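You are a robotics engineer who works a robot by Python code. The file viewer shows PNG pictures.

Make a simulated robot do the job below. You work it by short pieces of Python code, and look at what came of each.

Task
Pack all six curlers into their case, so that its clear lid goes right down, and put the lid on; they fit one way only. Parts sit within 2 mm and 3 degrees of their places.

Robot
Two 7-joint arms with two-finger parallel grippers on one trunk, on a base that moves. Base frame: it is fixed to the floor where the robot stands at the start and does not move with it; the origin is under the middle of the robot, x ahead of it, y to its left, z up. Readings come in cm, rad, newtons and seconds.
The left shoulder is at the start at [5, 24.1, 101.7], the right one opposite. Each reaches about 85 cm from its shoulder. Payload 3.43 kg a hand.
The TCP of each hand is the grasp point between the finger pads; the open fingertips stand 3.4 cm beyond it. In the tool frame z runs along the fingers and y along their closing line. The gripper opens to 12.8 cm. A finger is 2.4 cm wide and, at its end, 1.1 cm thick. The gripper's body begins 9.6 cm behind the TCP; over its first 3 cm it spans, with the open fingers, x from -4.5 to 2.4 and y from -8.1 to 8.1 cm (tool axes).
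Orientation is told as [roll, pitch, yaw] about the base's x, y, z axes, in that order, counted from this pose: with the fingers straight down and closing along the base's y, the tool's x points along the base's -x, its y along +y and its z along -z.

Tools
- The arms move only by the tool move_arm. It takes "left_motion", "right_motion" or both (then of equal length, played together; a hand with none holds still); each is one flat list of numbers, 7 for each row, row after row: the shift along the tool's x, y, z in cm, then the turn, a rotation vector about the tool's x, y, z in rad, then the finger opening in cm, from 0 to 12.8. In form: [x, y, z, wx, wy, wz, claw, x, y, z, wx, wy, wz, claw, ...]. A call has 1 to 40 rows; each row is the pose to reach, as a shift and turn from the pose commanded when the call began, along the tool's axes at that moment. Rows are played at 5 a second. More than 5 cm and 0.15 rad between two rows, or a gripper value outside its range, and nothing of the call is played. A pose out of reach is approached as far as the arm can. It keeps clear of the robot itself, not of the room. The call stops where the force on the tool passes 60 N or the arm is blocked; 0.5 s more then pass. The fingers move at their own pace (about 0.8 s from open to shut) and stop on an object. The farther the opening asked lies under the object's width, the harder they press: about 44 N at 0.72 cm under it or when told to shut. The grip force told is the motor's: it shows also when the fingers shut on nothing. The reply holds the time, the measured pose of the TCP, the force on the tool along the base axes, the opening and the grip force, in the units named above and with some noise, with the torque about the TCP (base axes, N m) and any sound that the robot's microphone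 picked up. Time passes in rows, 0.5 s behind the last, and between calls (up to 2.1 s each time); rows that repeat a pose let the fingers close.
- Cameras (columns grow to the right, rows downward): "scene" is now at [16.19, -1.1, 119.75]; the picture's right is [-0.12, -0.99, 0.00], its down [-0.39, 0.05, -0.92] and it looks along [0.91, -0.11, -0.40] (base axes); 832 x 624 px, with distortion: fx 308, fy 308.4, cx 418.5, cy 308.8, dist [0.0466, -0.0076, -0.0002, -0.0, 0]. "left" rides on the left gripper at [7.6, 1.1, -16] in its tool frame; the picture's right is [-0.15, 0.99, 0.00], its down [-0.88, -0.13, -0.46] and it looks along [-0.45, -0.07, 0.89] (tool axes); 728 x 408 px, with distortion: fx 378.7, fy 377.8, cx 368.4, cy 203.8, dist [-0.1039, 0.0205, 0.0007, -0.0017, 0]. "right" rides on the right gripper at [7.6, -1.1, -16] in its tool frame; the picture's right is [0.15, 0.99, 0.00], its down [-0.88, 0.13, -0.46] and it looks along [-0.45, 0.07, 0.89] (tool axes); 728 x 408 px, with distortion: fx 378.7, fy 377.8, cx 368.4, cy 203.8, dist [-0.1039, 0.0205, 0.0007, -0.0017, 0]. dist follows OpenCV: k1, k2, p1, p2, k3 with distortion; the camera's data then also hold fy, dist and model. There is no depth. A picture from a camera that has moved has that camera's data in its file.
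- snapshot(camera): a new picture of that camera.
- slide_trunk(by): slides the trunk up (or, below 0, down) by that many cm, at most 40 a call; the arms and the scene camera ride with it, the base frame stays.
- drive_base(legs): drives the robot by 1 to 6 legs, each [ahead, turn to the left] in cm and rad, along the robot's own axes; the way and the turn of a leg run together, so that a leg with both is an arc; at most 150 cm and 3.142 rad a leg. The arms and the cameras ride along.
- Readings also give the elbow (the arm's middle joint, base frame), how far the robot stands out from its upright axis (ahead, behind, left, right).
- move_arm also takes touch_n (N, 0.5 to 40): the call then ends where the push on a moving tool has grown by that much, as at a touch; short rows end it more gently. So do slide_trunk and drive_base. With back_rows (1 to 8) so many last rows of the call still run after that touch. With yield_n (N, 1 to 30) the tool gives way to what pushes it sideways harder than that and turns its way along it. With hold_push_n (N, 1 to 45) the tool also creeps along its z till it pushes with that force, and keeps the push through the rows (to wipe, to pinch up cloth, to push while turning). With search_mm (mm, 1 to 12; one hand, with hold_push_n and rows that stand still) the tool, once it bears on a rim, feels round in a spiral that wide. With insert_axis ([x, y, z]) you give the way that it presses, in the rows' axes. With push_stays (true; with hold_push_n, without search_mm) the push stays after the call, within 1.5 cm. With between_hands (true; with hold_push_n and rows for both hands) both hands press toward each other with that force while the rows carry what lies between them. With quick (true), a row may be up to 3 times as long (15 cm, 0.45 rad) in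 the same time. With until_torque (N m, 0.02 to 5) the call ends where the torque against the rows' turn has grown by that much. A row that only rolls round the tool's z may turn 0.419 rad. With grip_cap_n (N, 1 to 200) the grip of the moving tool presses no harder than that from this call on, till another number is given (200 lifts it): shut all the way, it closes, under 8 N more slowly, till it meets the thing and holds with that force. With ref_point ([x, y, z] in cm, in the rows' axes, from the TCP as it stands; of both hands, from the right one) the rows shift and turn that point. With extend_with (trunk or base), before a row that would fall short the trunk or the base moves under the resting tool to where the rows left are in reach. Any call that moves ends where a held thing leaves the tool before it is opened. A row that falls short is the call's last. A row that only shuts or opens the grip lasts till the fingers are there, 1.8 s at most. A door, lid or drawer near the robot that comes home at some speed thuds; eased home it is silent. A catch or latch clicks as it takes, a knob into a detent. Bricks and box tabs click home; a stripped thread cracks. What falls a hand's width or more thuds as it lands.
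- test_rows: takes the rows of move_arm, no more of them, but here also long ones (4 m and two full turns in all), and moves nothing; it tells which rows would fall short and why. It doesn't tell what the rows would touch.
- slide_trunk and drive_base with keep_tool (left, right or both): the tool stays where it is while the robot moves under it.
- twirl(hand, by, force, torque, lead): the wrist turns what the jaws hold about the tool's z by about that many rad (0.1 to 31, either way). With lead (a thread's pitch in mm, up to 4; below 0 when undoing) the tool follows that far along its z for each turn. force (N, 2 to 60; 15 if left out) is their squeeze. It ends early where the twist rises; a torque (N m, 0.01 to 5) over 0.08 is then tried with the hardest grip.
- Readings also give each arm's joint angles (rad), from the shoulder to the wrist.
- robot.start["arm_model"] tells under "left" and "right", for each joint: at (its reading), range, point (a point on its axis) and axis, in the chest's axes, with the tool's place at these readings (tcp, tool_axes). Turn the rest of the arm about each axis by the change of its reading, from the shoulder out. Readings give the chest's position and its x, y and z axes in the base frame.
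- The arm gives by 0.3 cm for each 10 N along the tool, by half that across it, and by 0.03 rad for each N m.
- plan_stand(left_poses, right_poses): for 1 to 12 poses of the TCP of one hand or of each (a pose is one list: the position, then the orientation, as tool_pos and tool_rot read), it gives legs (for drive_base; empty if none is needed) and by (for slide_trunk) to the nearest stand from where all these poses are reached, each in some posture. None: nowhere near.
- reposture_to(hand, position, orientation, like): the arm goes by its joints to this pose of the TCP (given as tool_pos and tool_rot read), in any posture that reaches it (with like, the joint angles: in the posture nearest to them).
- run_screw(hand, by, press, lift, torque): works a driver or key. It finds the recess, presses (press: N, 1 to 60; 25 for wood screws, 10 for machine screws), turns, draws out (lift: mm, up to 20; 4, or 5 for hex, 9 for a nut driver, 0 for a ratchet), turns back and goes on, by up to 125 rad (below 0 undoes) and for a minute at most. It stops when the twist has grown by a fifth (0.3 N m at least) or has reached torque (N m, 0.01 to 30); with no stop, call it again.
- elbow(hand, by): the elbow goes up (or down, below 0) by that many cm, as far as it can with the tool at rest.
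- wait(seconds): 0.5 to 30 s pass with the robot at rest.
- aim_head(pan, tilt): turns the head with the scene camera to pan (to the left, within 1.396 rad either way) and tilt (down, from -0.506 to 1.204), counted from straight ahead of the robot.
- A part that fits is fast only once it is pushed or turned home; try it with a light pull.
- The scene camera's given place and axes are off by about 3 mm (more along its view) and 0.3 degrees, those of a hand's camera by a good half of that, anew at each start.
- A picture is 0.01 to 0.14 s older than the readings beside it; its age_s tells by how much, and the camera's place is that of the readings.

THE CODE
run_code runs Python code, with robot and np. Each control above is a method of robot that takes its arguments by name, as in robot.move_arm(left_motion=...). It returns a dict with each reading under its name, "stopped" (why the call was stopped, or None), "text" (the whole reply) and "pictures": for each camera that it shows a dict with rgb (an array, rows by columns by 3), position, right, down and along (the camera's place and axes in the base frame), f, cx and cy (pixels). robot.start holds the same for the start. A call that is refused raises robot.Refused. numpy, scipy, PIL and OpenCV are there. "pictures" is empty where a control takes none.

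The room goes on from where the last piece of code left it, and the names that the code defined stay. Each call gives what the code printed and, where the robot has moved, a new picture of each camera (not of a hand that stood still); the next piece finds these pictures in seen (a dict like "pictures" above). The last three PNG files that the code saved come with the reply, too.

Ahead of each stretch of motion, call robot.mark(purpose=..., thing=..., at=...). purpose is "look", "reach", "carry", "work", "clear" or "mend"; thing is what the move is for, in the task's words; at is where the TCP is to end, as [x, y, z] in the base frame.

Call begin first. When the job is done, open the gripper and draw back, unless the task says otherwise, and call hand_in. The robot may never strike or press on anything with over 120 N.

Request:
begin()

```text
The code runs in /workdir/runs/start0.
time_s: 0.0
left_tool_pos: [49.65, 17.98, 109.26]
left_tool_rot: [-0.001, 0.001, 0.0]
left_force: [0.5, -0.1, 0.4]
left_ft_torque: [0.01, -0.01, 0.0]
left_width: 12.8
left_grip_force: 0.0
left_joint angles: [2.222, 0.398, -1.656, 1.044, -1.114, 2.011, -2.419]
left_elbow: [28.39, 34.37, 119.19]
right_tool_pos: [40.27, -17.96, 113.98]
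right_tool_rot: [0.001, 0.001, 0.001]
right_force: [-0.4, -0.3, -0.2]
right_ft_torque: [0.01, 0.02, -0.01]
right_width: 12.82
right_grip_force: 0.1
right_joint angles: [2.485, 0.515, -1.77, 1.319, -0.841, 2.011, -2.25]
right_elbow: [22.35, -37.81, 123.72]
trunk travel left (down, up): [-18.8, 21.3]
robot x, y, heading: [-0.16, -0.07, 0.002]
stands out: [54.5, 28.0, 40.8, 44.5]
chest position: [-0.04, -0.08, 101.79]
chest axes: [[1.0, 0.0, 0.0], [0.0, 1.0, 0.0], [0.0, 0.0, 1.0]]
head pan, tilt: [-0.119, 0.408]
at 0 s; pictures: scene, right, left
```

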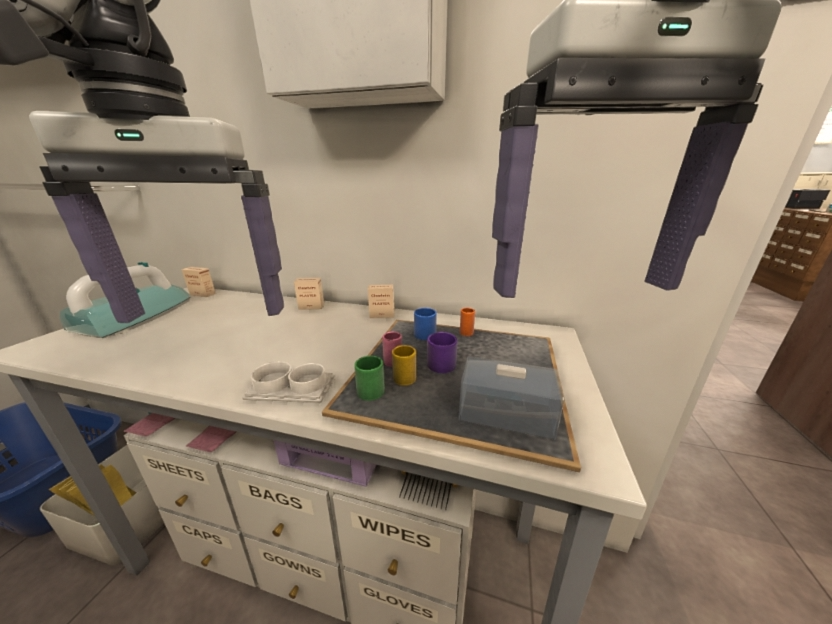

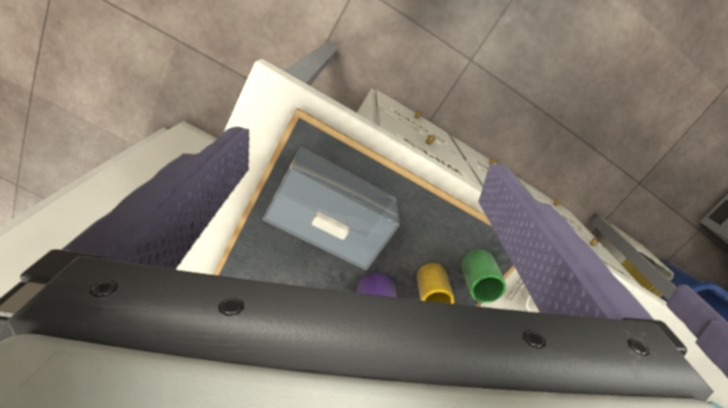

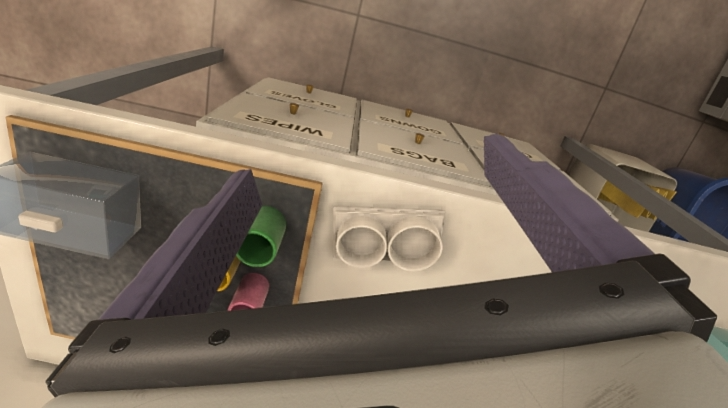

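```python
import numpy as np, cv2
from PIL import Image
S=robot.start
print({k:v for k,v in S.items() if k not in('pictures','text')})
for k,p in S['pictures'].items():
    print(k,{a:b for a,b in p.items() if a!='rgb'})
def crop(p,x0,y0,x1,y1,s,name):
    im=Image.fromarray(p['rgb']).crop((x0,y0,x1,y1)).resize((int((x1-x0)*s),int((y1-y0)*s)),Image.BICUBIC); im.save(name)
crop(S['pictures']['scene'],230,290,590,480,4,'a.png')
crop(S['pictures']['left'],200,160,480,330,5,'b.png')
crop(S['pictures']['right'],240,120,540,320,5,'c.png')
```

```text
{'stopped': None, 'time_s': 0.0, 'left_tool_pos': [49.65, 17.98, 109.26], 'left_tool_rot': [-0.001, 0.001, 0.0], 'left_force': [0.5, -0.1, 0.4], 'left_ft_torque': [0.01, -0.01, 0.0], 'left_width': 12.8, 'left_grip_force': 0.0, 'left_joint angles': [2.222, 0.398, -1.656, 1.044, -1.114, 2.011, -2.419], 'left_elbow': [28.39, 34.37, 119.19], 'right_tool_pos': [40.27, -17.96, 113.98], 'right_tool_rot': [0.001, 0.001, 0.001], 'right_force': [-0.4, -0.3, -0.2], 'right_ft_torque': [0.01, 0.02, -0.01], 'right_width': 12.82, 'right_grip_force': 0.1, 'right_joint angles': [2.485, 0.515, -1.77, 1.319, -0.841, 2.011, -2.25], 'right_elbow': [22.35, -37.81, 123.72], 'trunk travel left (down, up)': [-18.8, 21.3], 'robot x, y, heading': [-0.16, -0.07, 0.002], 'stands out': [54.5, 28.0, 40.8, 44.5], 'chest position': [-0.04, -0.08, 101.79], 'chest axes': [[1.0, 0.0, 0.0], [0.0, 1.0, 0.0], [0.0, 0.0, 1.0]], 'head pan, tilt': [-0.119, 0.408], 'arm_model': {'left': {'at': [2.2225, 0.39828, -1.65614, 1.04353, -1.11352, 2.00992, -2.41815], 'range': [[-1.15192, 2.96706], [-0.40143, 2.56563], [-2.56563, 2.56563], [0.03491, 2.51327], [-2.86234, 2.86234], [-2.00713, 2.00713], [-3.00197, 3.00197]], 'point': [[5.0, 17.67, 0.0], [5.0, 24.11, 0.0], [11.82, 27.72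, 5.2], [28.44, 34.3, 17.66], [35.86, 30.15, 22.55], [49.71, 17.93, 31.22], [49.71, 17.93, 25.72]], 'axis': [[0.0, -1.0, 0.0], [-0.6065, 0.0, 0.7951], [-0.7329, -0.3878, -0.5591], [0.5781, 0.0785, -0.8122], [-0.6788, 0.5986, -0.4253], [0.6615, 0.7499, -0.0003], [0.0002, 0.0003, 1.0]], 'slides': [False, False, False, False, False, False, False], 'tcp': [49.7, 17.93, 7.62], 'tool_axes': [[-1.0, -0.0005, 0.0002], [-0.0005, 1.0, -0.0003], [-0.0002, -0.0003, -1.0]]}, 'right': {'at': [2.48517, 0.51435, -1.76924, 1.31929, -0.84195, 2.00992, -2.2499], 'range': [[-1.15192, 2.96706], [-0.40143, 2.56563], [-2.56563, 2.56563], [0.03491, 2.51327], [-2.86234, 2.86234], [-2.00713, 2.00713], [-3.00197, 3.00197]], 'point': [[5.0, -17.68, 0.0], [5.0, -24.12, 0.0], [9.94, -28.69, 6.41], [22.37, -37.66, 21.91], [28.63, -32.28, 27.19], [40.23, -17.91, 35.87], [40.23, -17.91, 30.37]], 'axis': [[0.0, -1.0, 0.0], [0.7922, 0.0, -0.6102], [0.5313, -0.492, 0.6897], [-0.7175, 0.1716, 0.6751], [0.5685, 0.7043, 0.4252], [-0.7781, 0.6281, -0.0001], [0.0001, 0.0, -1.0]], 'slides': [False, False, False, False, False, False, False], 'tcp': [40.23, -17.91, 12.27], 'tool_axes': [[-1.0, 0.0001, -0.0001], [0.0001, 1.0, 0.0], [0.0001, 0.0, -1.0]]}}}
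scene {'position': array([ 16.19,  -1.1 , 119.75]), 'right': array([-0.1186, -0.9929,  0.    ]), 'down': array([-0.3936,  0.047 , -0.9181]), 'along': array([ 0.9116, -0.1089, -0.3964]), 'f': 308.0, 'cx': 418.5, 'cy': 308.8, 'fy': 308.4, 'dist': array([ 0.0466, -0.0076, -0.0002, -0.    ,  0.    ]), 'model': 'radial', 'age_s': 0.025}
right {'position': array([ 32.55, -19.04, 129.78]), 'right': array([-1.458e-01,  9.893e-01,  7.000e-04]), 'down': array([0.8807, 0.1295, 0.4556]), 'along': array([ 0.4507,  0.0671, -0.8902]), 'f': 378.7, 'cx': 368.4, 'cy': 203.8, 'fy': 377.8, 'dist': array([-0.1039,  0.0205,  0.0007, -0.0017,  0.    ]), 'model': 'radial', 'age_s': 0.033}
left {'position': array([ 42.1 ,  18.98, 125.18]), 'right': array([ 0.1465,  0.9892, -0.0016]), 'down': array([ 0.8808, -0.1296,  0.4555]), 'along': array([ 0.4504, -0.0682, -0.8903]), 'f': 378.7, 'cx': 368.4, 'cy': 203.8, 'fy': 377.8, 'dist': array([-0.1039,  0.0205,  0.0007, -0.0017,  0.    ]), 'model': 'radial', 'age_s': 0.021}
at 0 s; pictures: a.png, b.png, c.png
```

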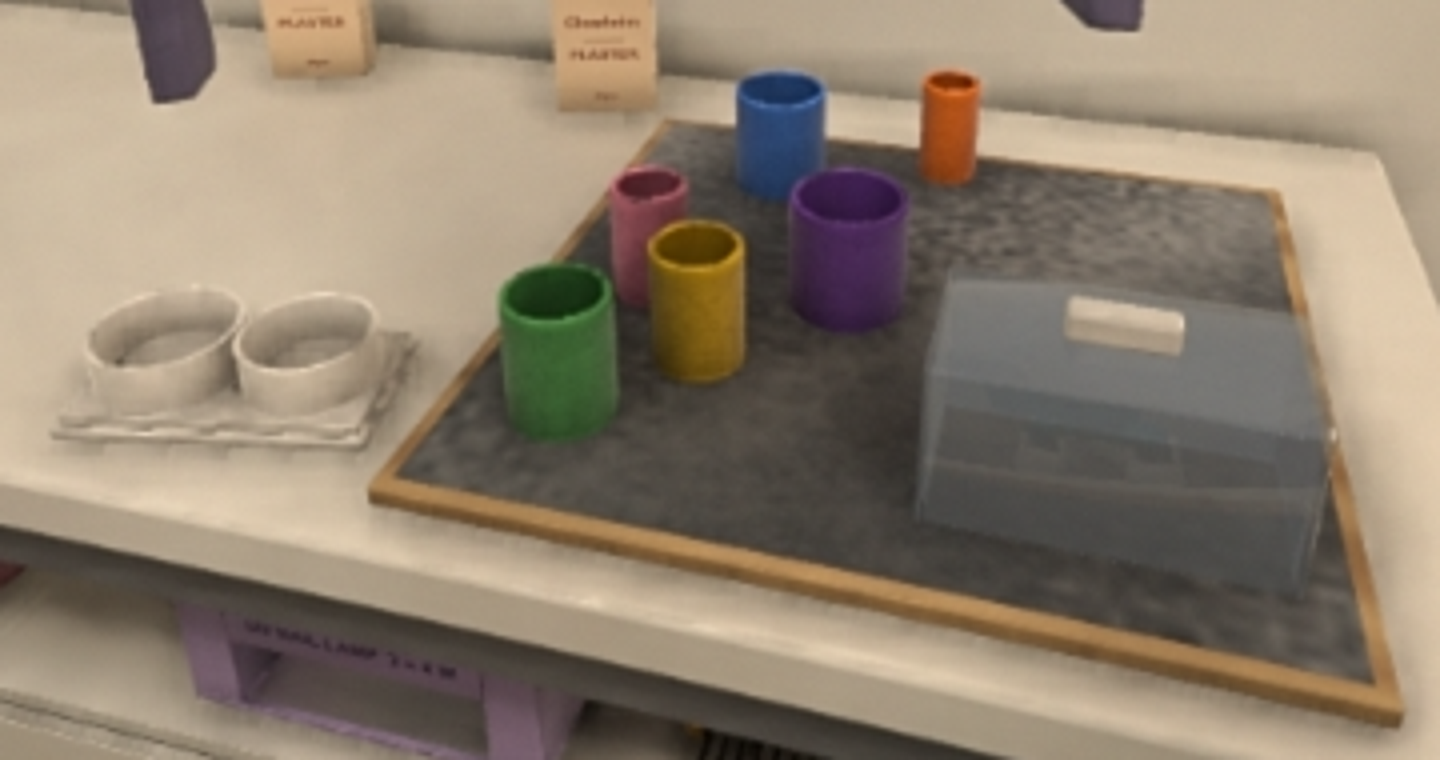

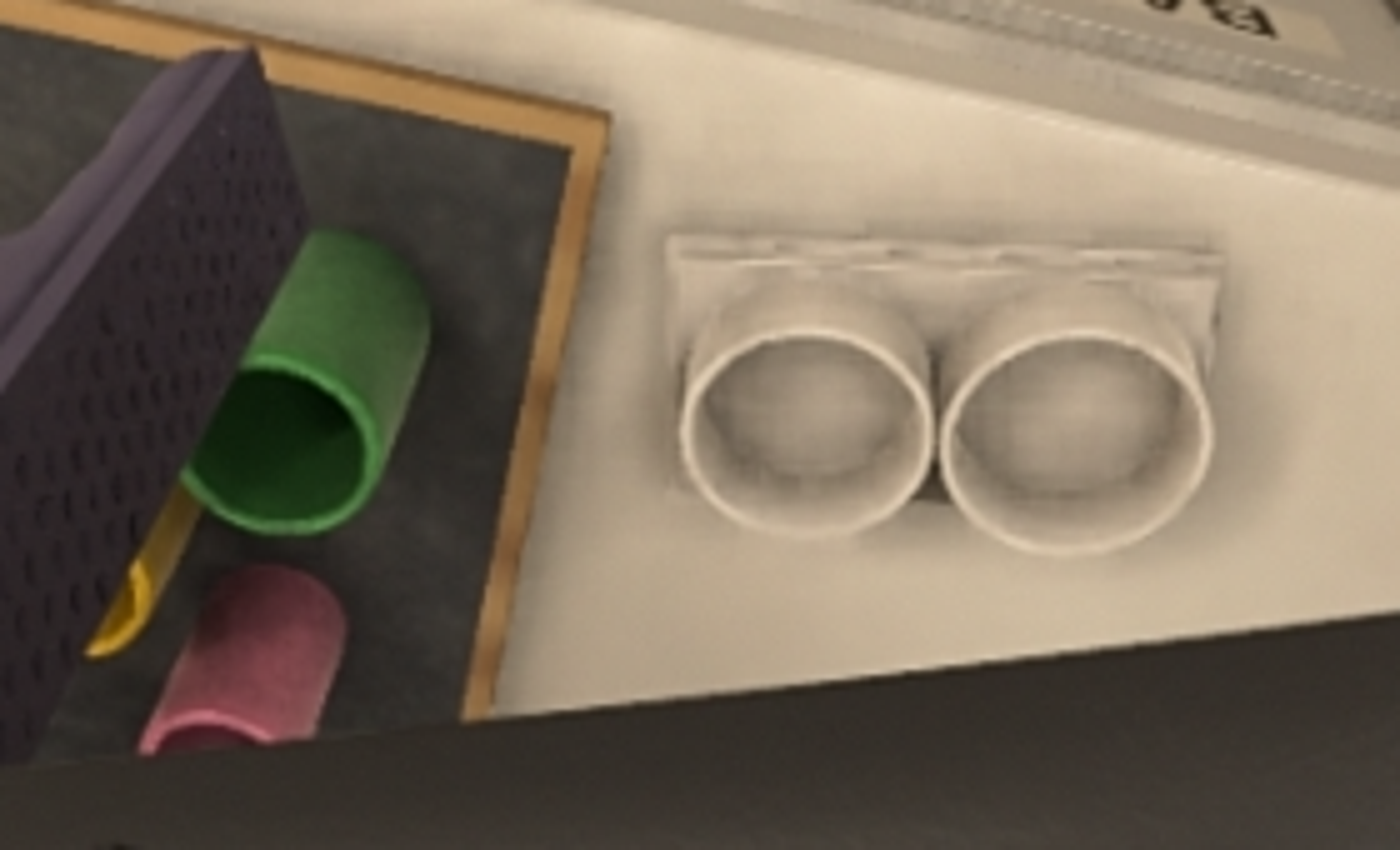

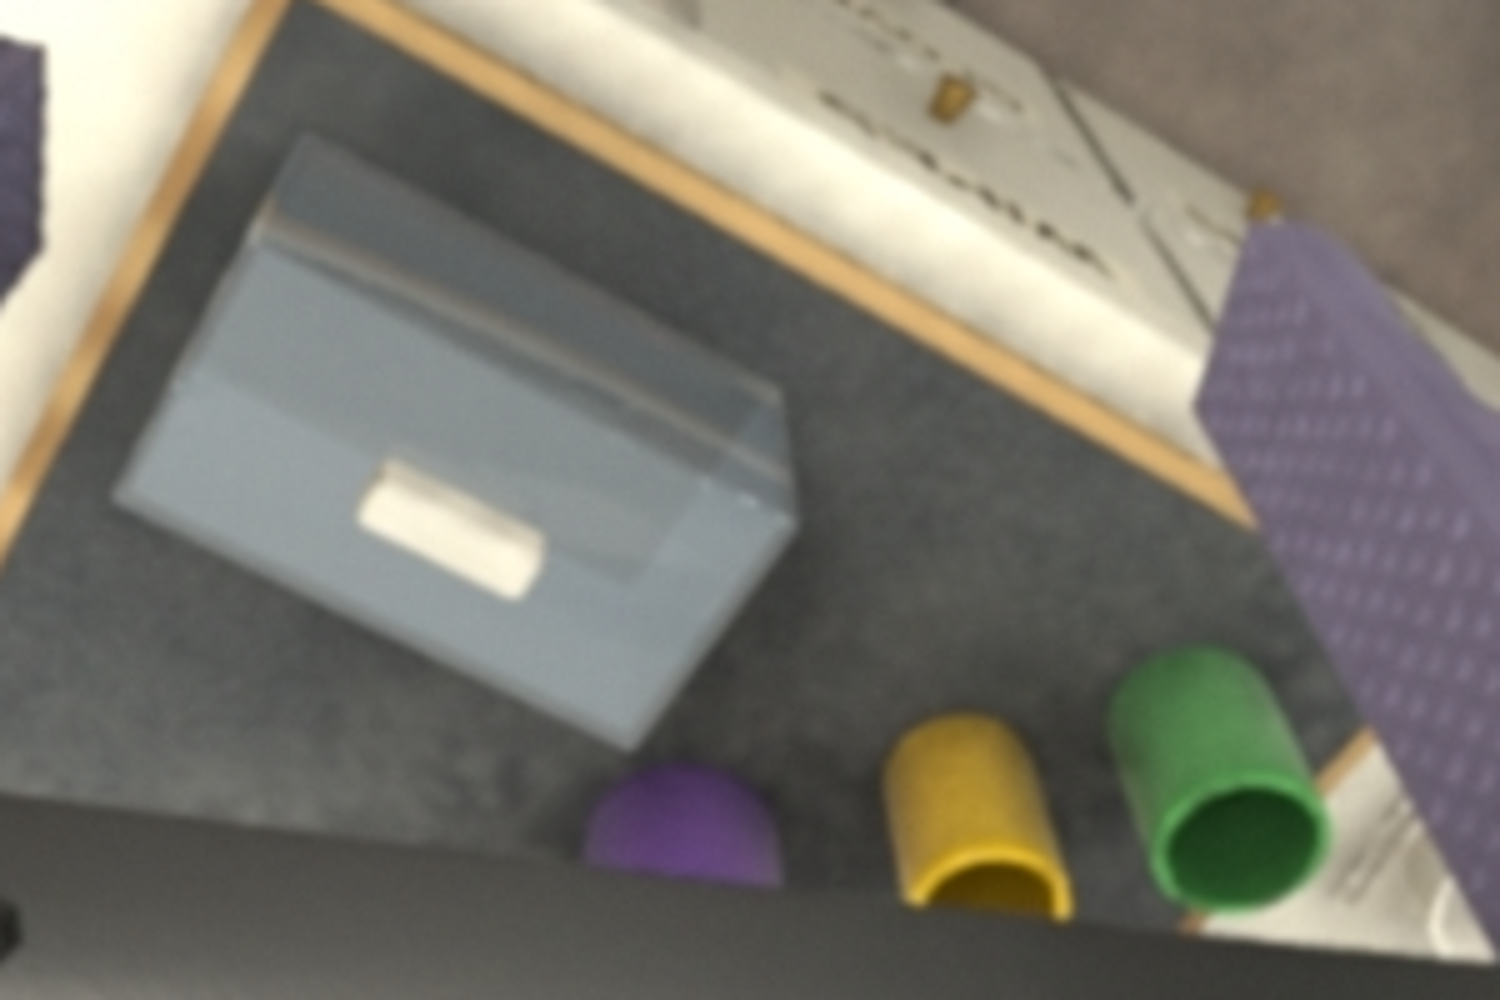

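```python
def Kd(p): return np.array([[p['f'],0,p['cx']],[0,p['fy'],p['cy']],[0,0,1.]]), np.array(p['dist'],float)
def Rc(p):
    M=np.stack([p['right'],p['down'],p['along']],1); u,s,vt=np.linalg.svd(M); return u@vt
def ray(p,uv):
    K,d=Kd(p); uv=np.array(uv,float).reshape(-1,1,2)
    n=cv2.undistortPointsIter(uv,K,d,None,None,(cv2.TERM_CRITERIA_COUNT|cv2.TERM_CRITERIA_EPS,50,1e-9)).reshape(-1,2)
    v=np.c_[n,np.ones(len(n))]@Rc(p).T
    return v/np.linalg.norm(v,axis=1,keepdims=True)
def proj(p,P):
    K,d=Kd(p); P=np.array(P,float).reshape(-1,3)
    c=(P-p['position'])@Rc(p)
    return cv2.projectPoints(c,np.zeros(3),np.zeros(3),K,d)[0].reshape(-1,2)
def onz(p,uv,z):
    v=ray(p,uv); o=np.array(p['position']); t=(z-o[2])/v[:,2]; return o+v*t[:,None]
def tri(obs):
    A=np.zeros((3,3));b=np.zeros(3)
    for p,uv in obs:
        v=ray(p,uv)[0];M=np.eye(3)-np.outer(v,v);A+=M;b+=M@p['position']
    X=np.linalg.solve(A,b)
    return X,[np.round(proj(p,X)[0]-uv,1) for p,uv in obs]
def avg(cam,n=8):
    ps=[robot.snapshot(camera=cam)['pictures'][cam] for i in range(n)]
    q=dict(ps[0]); q['rgbf']=np.mean([p['rgb'].astype(float) for p in ps],0); q['rgb']=np.clip(q['rgbf']+.5,0,255).astype(np.uint8)
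    for k in('position','right','down','along'): q[k]=np.mean([p[k] for p in ps],0)
    q['spread']=np.std([p['position'] for p in ps],0)
    return q
sc0,l0,r0=avg('scene'),avg('left'),avg('right')
for q in (sc0,l0,r0): print(q['position'],q['spread'],q['along'])
def A(x,y): return (230+(x+.5)/4-.5,290+(y+.5)/4-.5)
def B(x,y): return (200+(x+.5)/5-.5,160+(y+.5)/5-.5)
def C(x,y): return (240+(x+.5)/5-.5,120+(y+.5)/5-.5)
print('mat corner',tri([(sc0,A(369,488)),(l0,B(608,125))]))
print('green top',tri([(sc0,A(556,292)),(l0,B(280,445)),(r0,C(1240,840))]))
print('well1',tri([(sc0,A(307,332)),(l0,B(808,432))]))
print('well2',tri([(sc0,A(166,328)),(l0,B(1077,442))]))
print('knob',tri([(sc0,A(1125,308)),(r0,C(450,540)),(l0,(39,223))]))
print('mat corner R',tri([(sc0,A(1402,708)),(r0,(298,110.5)),(l0,(7.5,118))]))
crop(sc0,340,295,490,410,9,'a.png')
crop(sc0,235,345,345,415,12,'b.png')
crop(l0,320,195,460,285,10,'c.png')
```

```text
[ 16.19  -1.1  119.75] [0.00000000e+00 2.22044605e-16 0.00000000e+00] [ 0.9116 -0.1089 -0.3964]
[ 42.1   18.98 125.18] [0.00000000e+00 0.00000000e+00 2.84217094e-14] [ 0.4504 -0.0682 -0.8903]
[ 32.55 -19.04 129.78] [7.10542736e-15 3.55271368e-15 0.00000000e+00] [ 0.4507  0.0671 -0.8902]
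mat corner (array([60.2443368 , 10.3762168 , 82.18686474]), [array([ 0.6, -0.5]), array([ 0.7, -0.7])])
green top (array([64.15052491,  2.38309257, 88.81021805]), [array([-0.9,  0.1]), array([-0.6, -1.6]), array([-1. ,  1.3])])
well1 (array([68.11197019, 14.21997837, 85.06704619]), [array([ 0.5, -0.4]), array([ 0.6, -0.7])])
well2 (array([69.43940486, 20.94817119, 85.00440826]), [array([ 0.7, -0.5]), array([ 0.8, -0.8])])
knob (array([ 56.03225   , -20.407277  ,  91.39533472]), [array([-2.3,  1.1]), array([-1.9,  1.7]), array([-2.6, -1.1])])
mat corner R (array([ 44.9291623 , -26.59131342,  82.40334262]), [array([-4.3, -1.2]), array([-3.6,  1. ]), array([-1.6, -3.6])])
at 0 s; pictures: a.png, b.png, c.png
```

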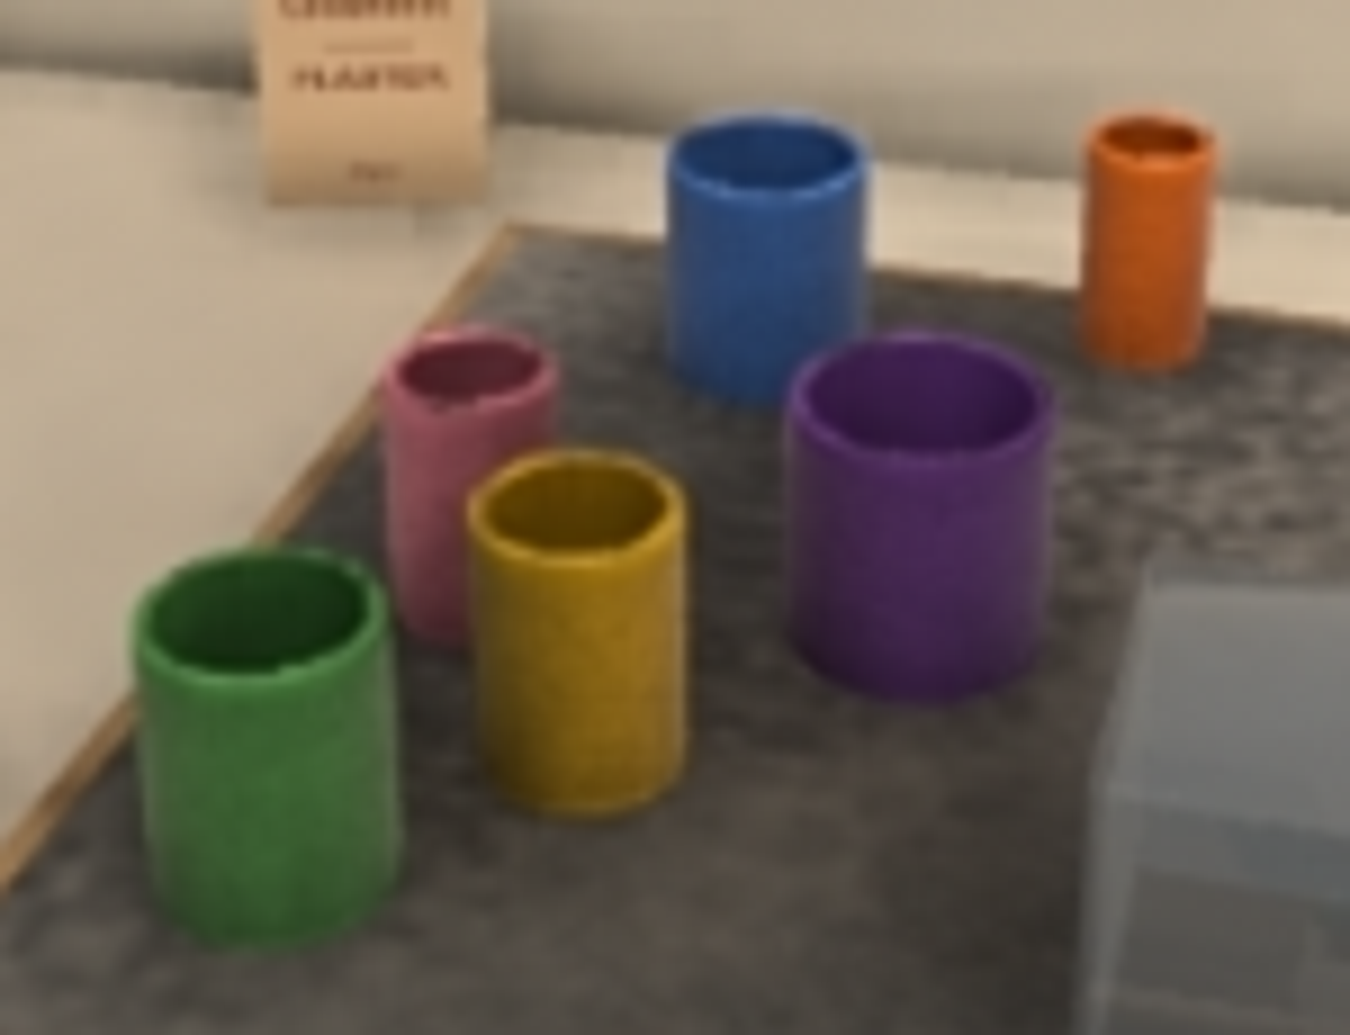

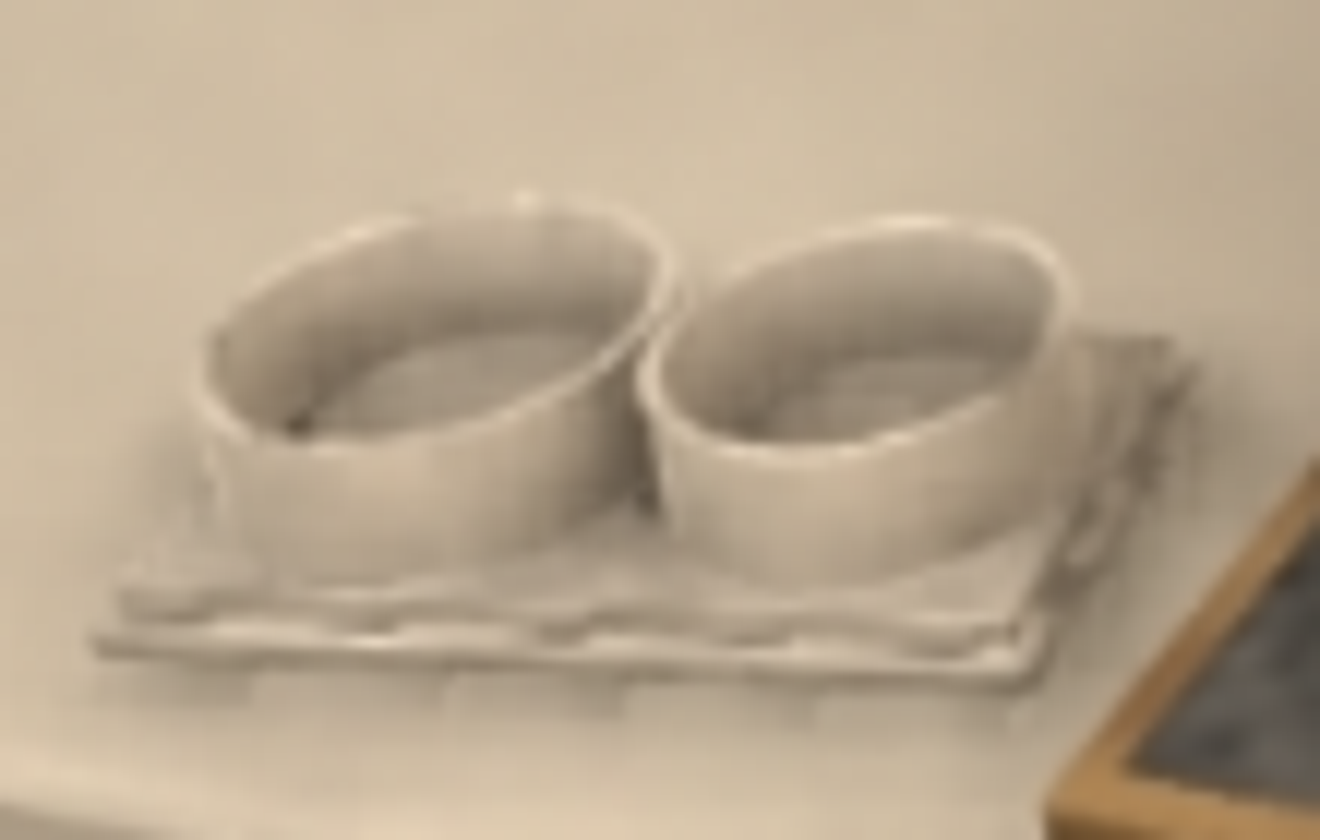

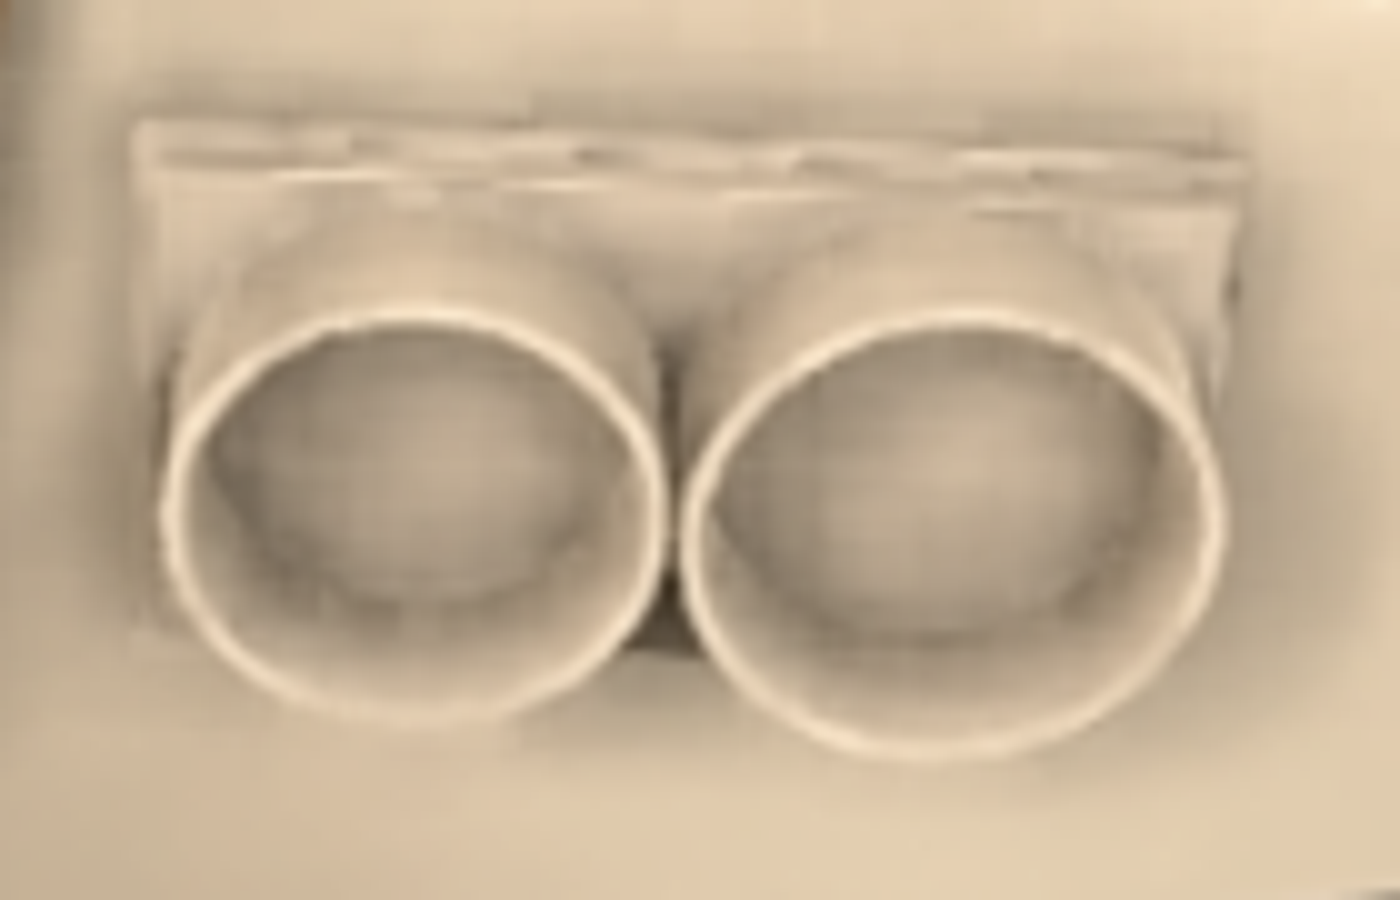

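```python
from scipy.optimize import least_squares
from scipy import ndimage as ndi
def mk(x0,y0,s): return lambda pts: np.array([(x0+(x+.5)/s-.5,y0+(y+.5)/s-.5) for x,y in pts])
def fitc(P):
    P=P[:,:2]; A_=np.c_[2*P,np.ones(len(P))]; s=np.linalg.lstsq(A_,(P**2).sum(1),rcond=None)[0]
    r=np.sqrt(s[2]+s[0]**2+s[1]**2); return s[:2],r,np.std(np.linalg.norm(P-s[:2],axis=1))
a=mk(340,295,9)
tops={'green':[(133,630),(388,600),(270,548),(250,688)],'yellow':[(467,512),(688,502),(582,451),(575,566)],'pink':[(385,375),(558,366),(475,327),(470,415)],'purple':[(786,400),(1057,402),(920,331),(920,468)],'blue':[(666,160),(872,158),(770,112),(768,203)],'orange':[(1086,140),(1218,142),(1152,112),(1152,168)]}
bots={'green':(270,950),'yellow':(582,815),'purple':(918,703),'blue':(768,405),'orange':(1143,372),'pink':(470,645)}
for k,v in tops.items():
    P=onz(sc0,a(v),88.7); c=(P[0]+P[1])/2; c2=(P[2]+P[3])/2
    print(k,np.round(c,2),np.round(c2,2),'D',round(np.linalg.norm(P[0]-P[1]),2),round(np.linalg.norm(P[2]-P[3]),2),'front top',np.round(P[3],2),'front bot',np.round(onz(sc0,a([bots[k]]),82.2)[0],2))
c=mk(320,195,10)
for w in ([(172,510),(415,315),(657,510),(415,715),(250,380),(590,385),(245,660),(590,655)],[(692,540),(960,317),(1215,520),(940,752),(780,380),(1140,378),(770,695),(1130,685)]):
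    print(fitc(onz(l0,c(w),85.05)))
print(onz(l0,c([(133,122),(1250,160),(135,650)]),82.0))
b=mk(235,345,12)
print(onz(sc0,b([(92,635),(1030,665),(1195,365)]),82.0))
print(tri([(sc0,b([(92,635)])[0]),(l0,c([(1250,165)])[0])]),tri([(sc0,b([(1030,665)])[0]),(l0,c([(133,128)])[0])]))
# lid
for s_,r_ in [((927,372),(797,522)),((1335,440),(255,235)),((950,277),(632,752)),((1302,312),(112,495)),((917,520),(780,385)),((1305,595),(305,130))]:
    print(tri([(sc0,A(*s_)),(r0,C(*r_))]))
crop(sc0,450,345,580,450,10,'a.png'); crop(l0,0,140,160,280,8,'b.png'); crop(r0,255,135,410,280,8,'c.png')
```

```text
green [64.24  2.23 88.7 ] [64.24  2.25 88.7 ] D 5.06 5.02 front top [61.73  2.37 88.7 ] front bot [62.05  2.39 82.2 ]
yellow [67.6  -4.38 88.7 ] [67.62 -4.39 88.7 ] D 4.74 4.71 front top [65.28 -4.14 88.7 ] front bot [65.62 -4.2  82.2 ]
pink [74.02 -2.36 88.7 ] [74.06 -2.38 88.7 ] D 4.05 4.34 front top [71.9  -2.24 88.7 ] front bot [72.39 -2.04 82.2 ]
purple [ 71.32 -12.57  88.7 ] [ 71.54 -12.58  88.7 ] D 6.23 6.51 front top [ 68.35 -11.97  88.7 ] front bot [ 68.81 -12.21  82.2 ]
blue [ 85.28 -10.98  88.7 ] [ 85.5  -11.01  88.7 ] D 5.68 6.18 front top [ 82.44 -10.55  88.7 ] front bot [ 83.14 -10.7   82.2 ]
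orange [ 85.24 -21.76  88.7 ] [ 85.35 -21.8   88.7 ] D 3.66 3.95 front top [ 83.45 -21.28  88.7 ] front bot [ 83.79 -21.53  82.2 ]
(array([68.34886655, 14.08838067]), np.float64(3.0307604003570296), np.float64(0.04501470853175366))
(array([69.62273156, 20.81493577]), np.float64(3.3160290504970544), np.float64(0.021381169077505226))
[[63.70065937 11.08561062 82.        ]
 [66.35956589 25.31570497 82.        ]
 [71.85692042  9.53905813 82.        ]]
[[66.09053263 25.55377765 82.        ]
 [63.47447294 11.30022735 82.        ]
 [70.99604865  9.84241255 82.        ]]
(array([66.32664948, 25.46638321, 81.94806788]), [array([ 1.1, -0.7]), array([ 1.1, -1.1])]) (array([63.67977347, 11.20381305, 81.97249652]), [array([ 0.8, -0.7]), array([ 0.9, -1. ])])
(array([ 54.46054618, -12.19086966,  90.50398944]), [array([-0.9, -0.7]), array([-0.9, -1.1])])
(array([ 48.89662326, -25.41919028,  90.6419166 ]), [array([-1.2, -0.6]), array([-0.9, -1.1])])
(array([ 62.25997997, -15.14365587,  89.71690611]), [array([-1.4, -1.1]), array([-1.5, -1.9])])
(array([ 56.06736427, -28.31915989,  90.814915  ]), [array([-0., -0.]), array([-0., -0.])])
(array([ 54.31140069, -12.14205518,  83.34758388]), [array([-0.7, -0.6]), array([-0.7, -0.8])])
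(array([ 48.7724549 , -25.45411519,  83.61541656]), [array([-1.2, -0.7]), array([-0.9, -1.1])])
at 0 s; pictures: a.png, b.png, c.png
```

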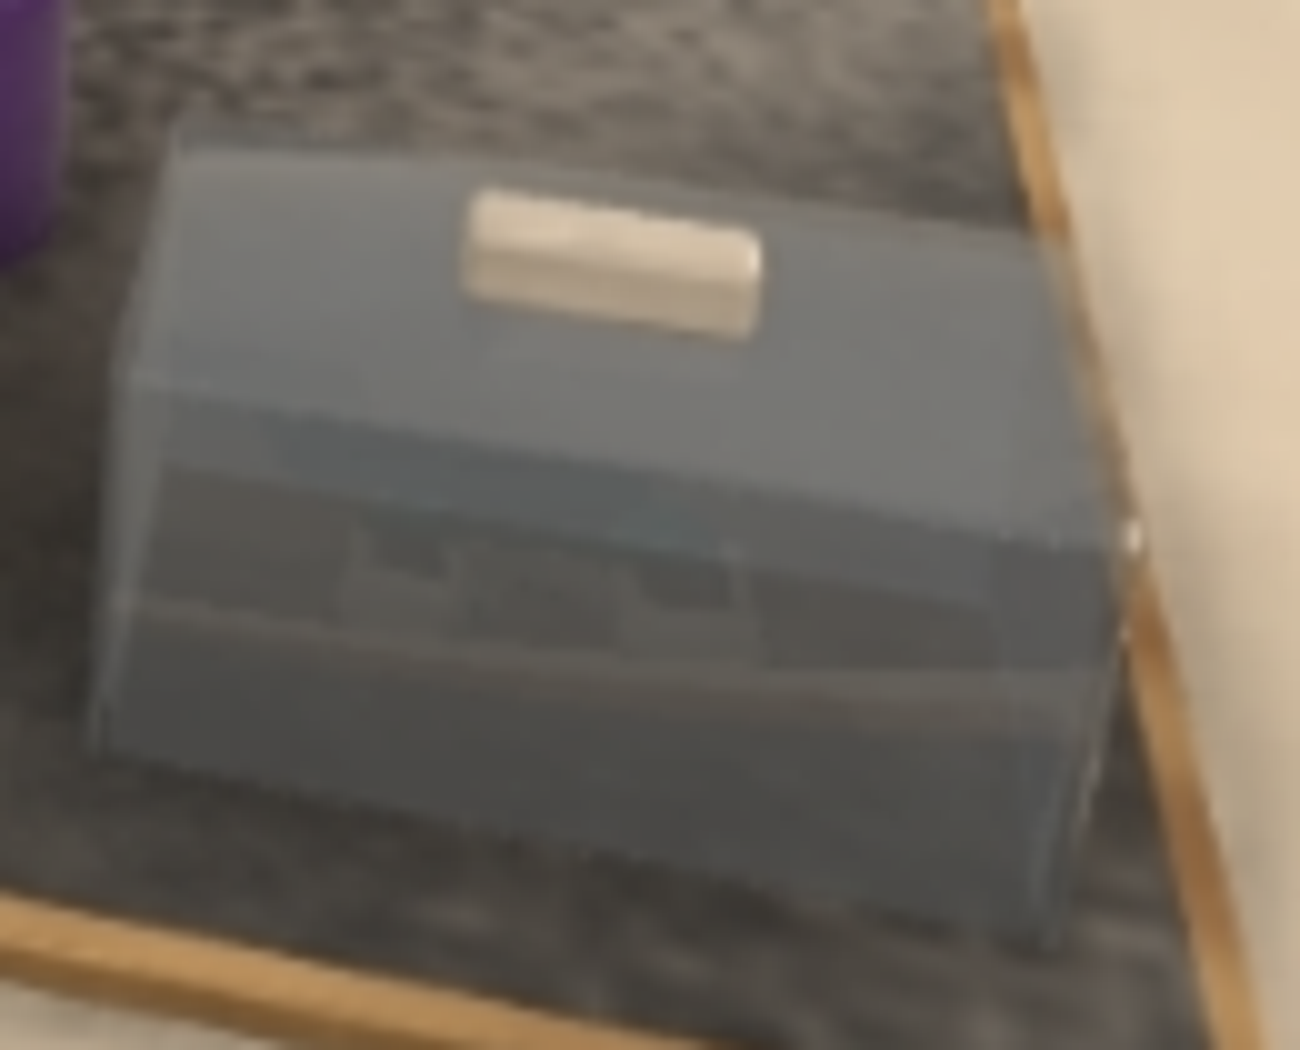

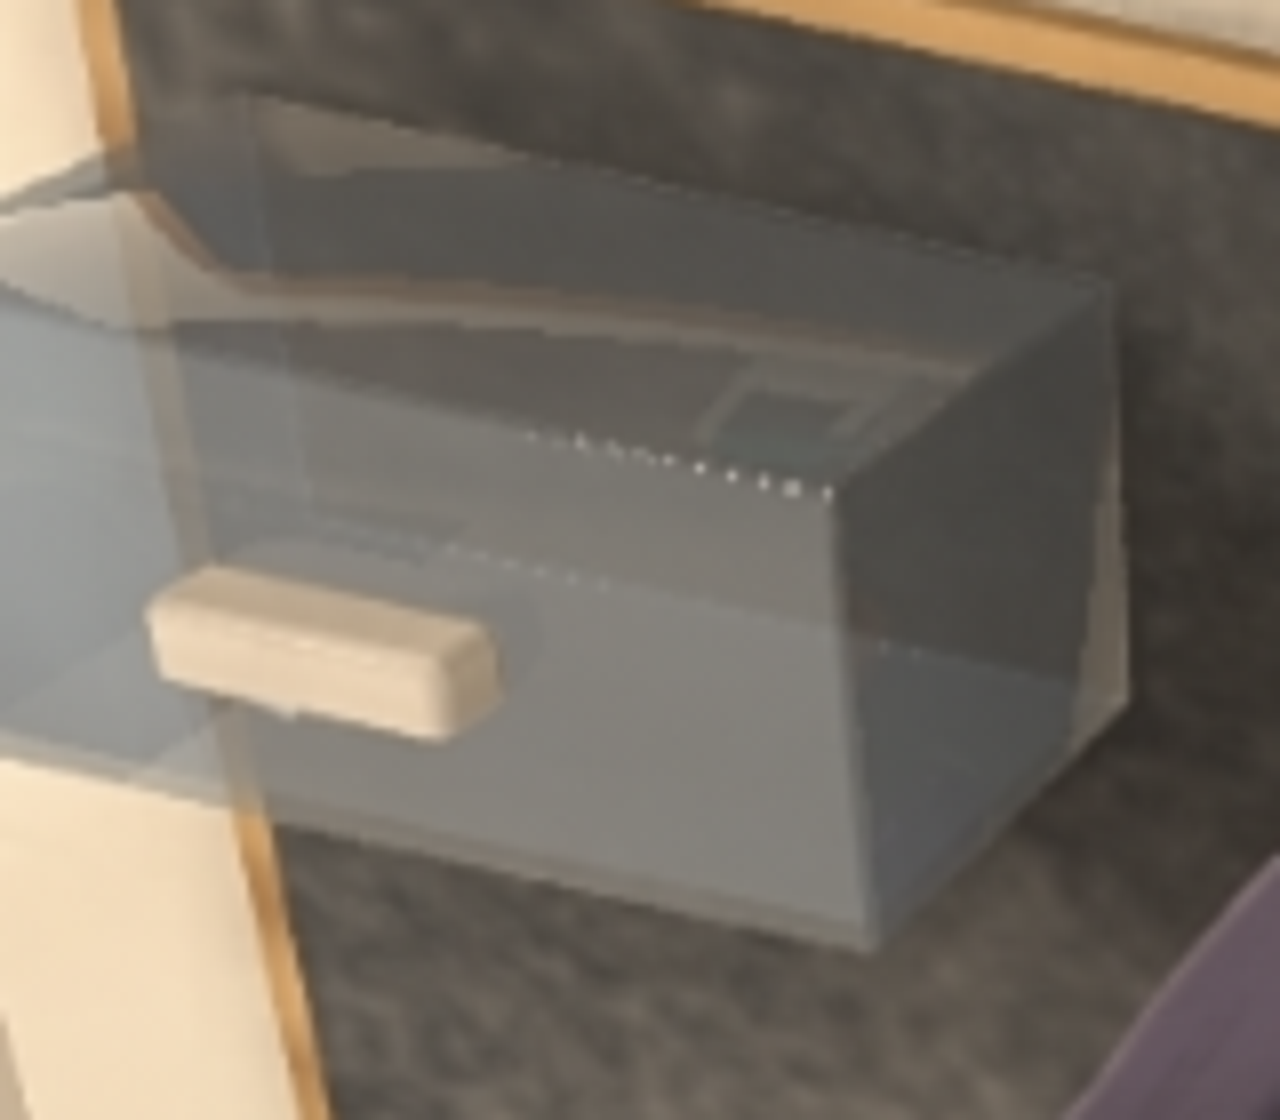

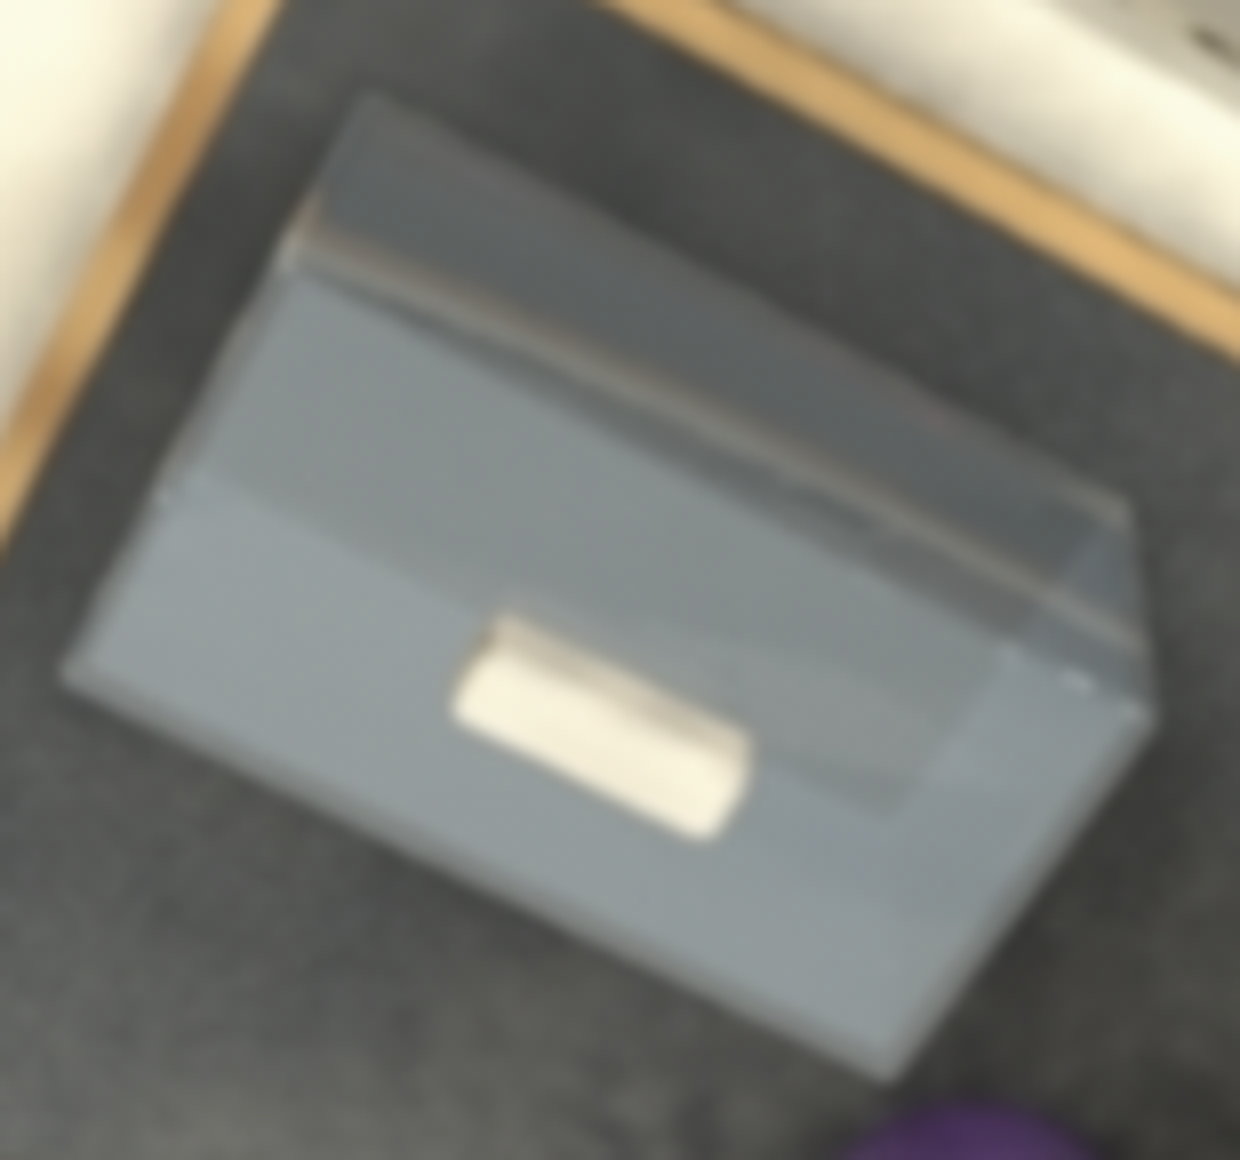

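```python
T=onz(sc0,[(646,503),(575,328),(0,365),(215,290),(330,432)],81.7); print(T)
t=(T[2]-T[0])[:2]; t/=np.linalg.norm(t); n=np.array([t[1],-t[0]]); print(t,n,np.arctan2(n[1],n[0]),T[:,:2]@n,T[:,:2]@t)
def onn(p,uv,d):
    v=ray(p,uv);o=p['position'];s=(d-o[:2]@n)/(v[:,:2]@n);return o+v*s[:,None]
wall=(T[1,:2]@n)+1
W=onn(sc0,[(443,101),(311,108)],wall);print('cab back bottom',W,W[:,:2]@t)
F=onz(sc0,[(429,85),(267,94)],W[:,2].mean());print('cab front',F,F[:,:2]@n,F[:,:2]@t)
k=tri([(sc0,(393,571)),(l0,(293,111)),(r0,(429,141))]);print('knob',k,k[0][:2]@n)
k=tri([(sc0,(473,528)),(l0,(197,122)),(r0,(357,113))]);print('cab corner',k,k[0][:2]@n)
poses=[[74,-2.4,89.5,0,0,.7],[85.4,-21.8,89.5,0,0,.5],[85.4,-21.8,99,0,0,.5],[85.4,-11,99,0,0,.9],[69.6,20.8,90,0,0,1.38],[68.3,14.1,100,0,0,1.38],[55.5,-20.3,94,0,0,1.17],[55.5,-20.3,104,0,0,1.17]]
print(robot.plan_stand(left_poses=poses))
Image.fromarray(sc0['rgb']).resize((1664,1248),Image.BICUBIC).save('a.png')
```

```text
[[ 39.5886506  -32.52981169  81.7       ]
 [ 85.72676693 -51.90933804  81.7       ]
 [ 84.48064942  79.51414489  81.7       ]
 [128.94778469  58.22406818  81.7       ]
 [ 55.75853987   8.52255954  81.7       ]]
[0.3719221  0.92826394] [ 0.92826394 -0.3719221 ] -0.38107880587984244 [48.8472729  98.88329691 48.8472729  98.04276136 48.58891388] [-15.47235714 -16.30188749 105.23033448 102.00583433  28.6490181 ]
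cab back bottom [[100.81903371 -16.92995119 135.06383579]
 [113.65944952  15.11787535 134.99580101]] [21.7813637  56.30584001]
cab front [[ 87.18951462 -11.59021499 135.0298184 ]
 [100.01096409  21.57843629 135.0298184 ]] [85.24553985 84.81107459] [21.66892889 57.22677239]
knob (array([58.60170237, -0.44973272, 39.44319954]), [array([-0. , -5.5]), array([ 1.9, -3.8]), array([-2.1, -0.7])]) 54.5651129082019
cab corner (array([ 54.06210199, -17.50203344,  53.40264312]), [array([4.9, 8.8]), array([-4.5, -7.4]), array([ 3.3, 15.1])]) 56.693293094663815
{'stopped': None, 'text': 'legs: [[22.5, 0.0], [0.0, -1.047]]\nby: 10.0', 'legs': [[22.5, 0.0], [0.0, -1.047]], 'by': 10.0, 'pictures': {}}
at 0 s; pictures: scene, a.png
```

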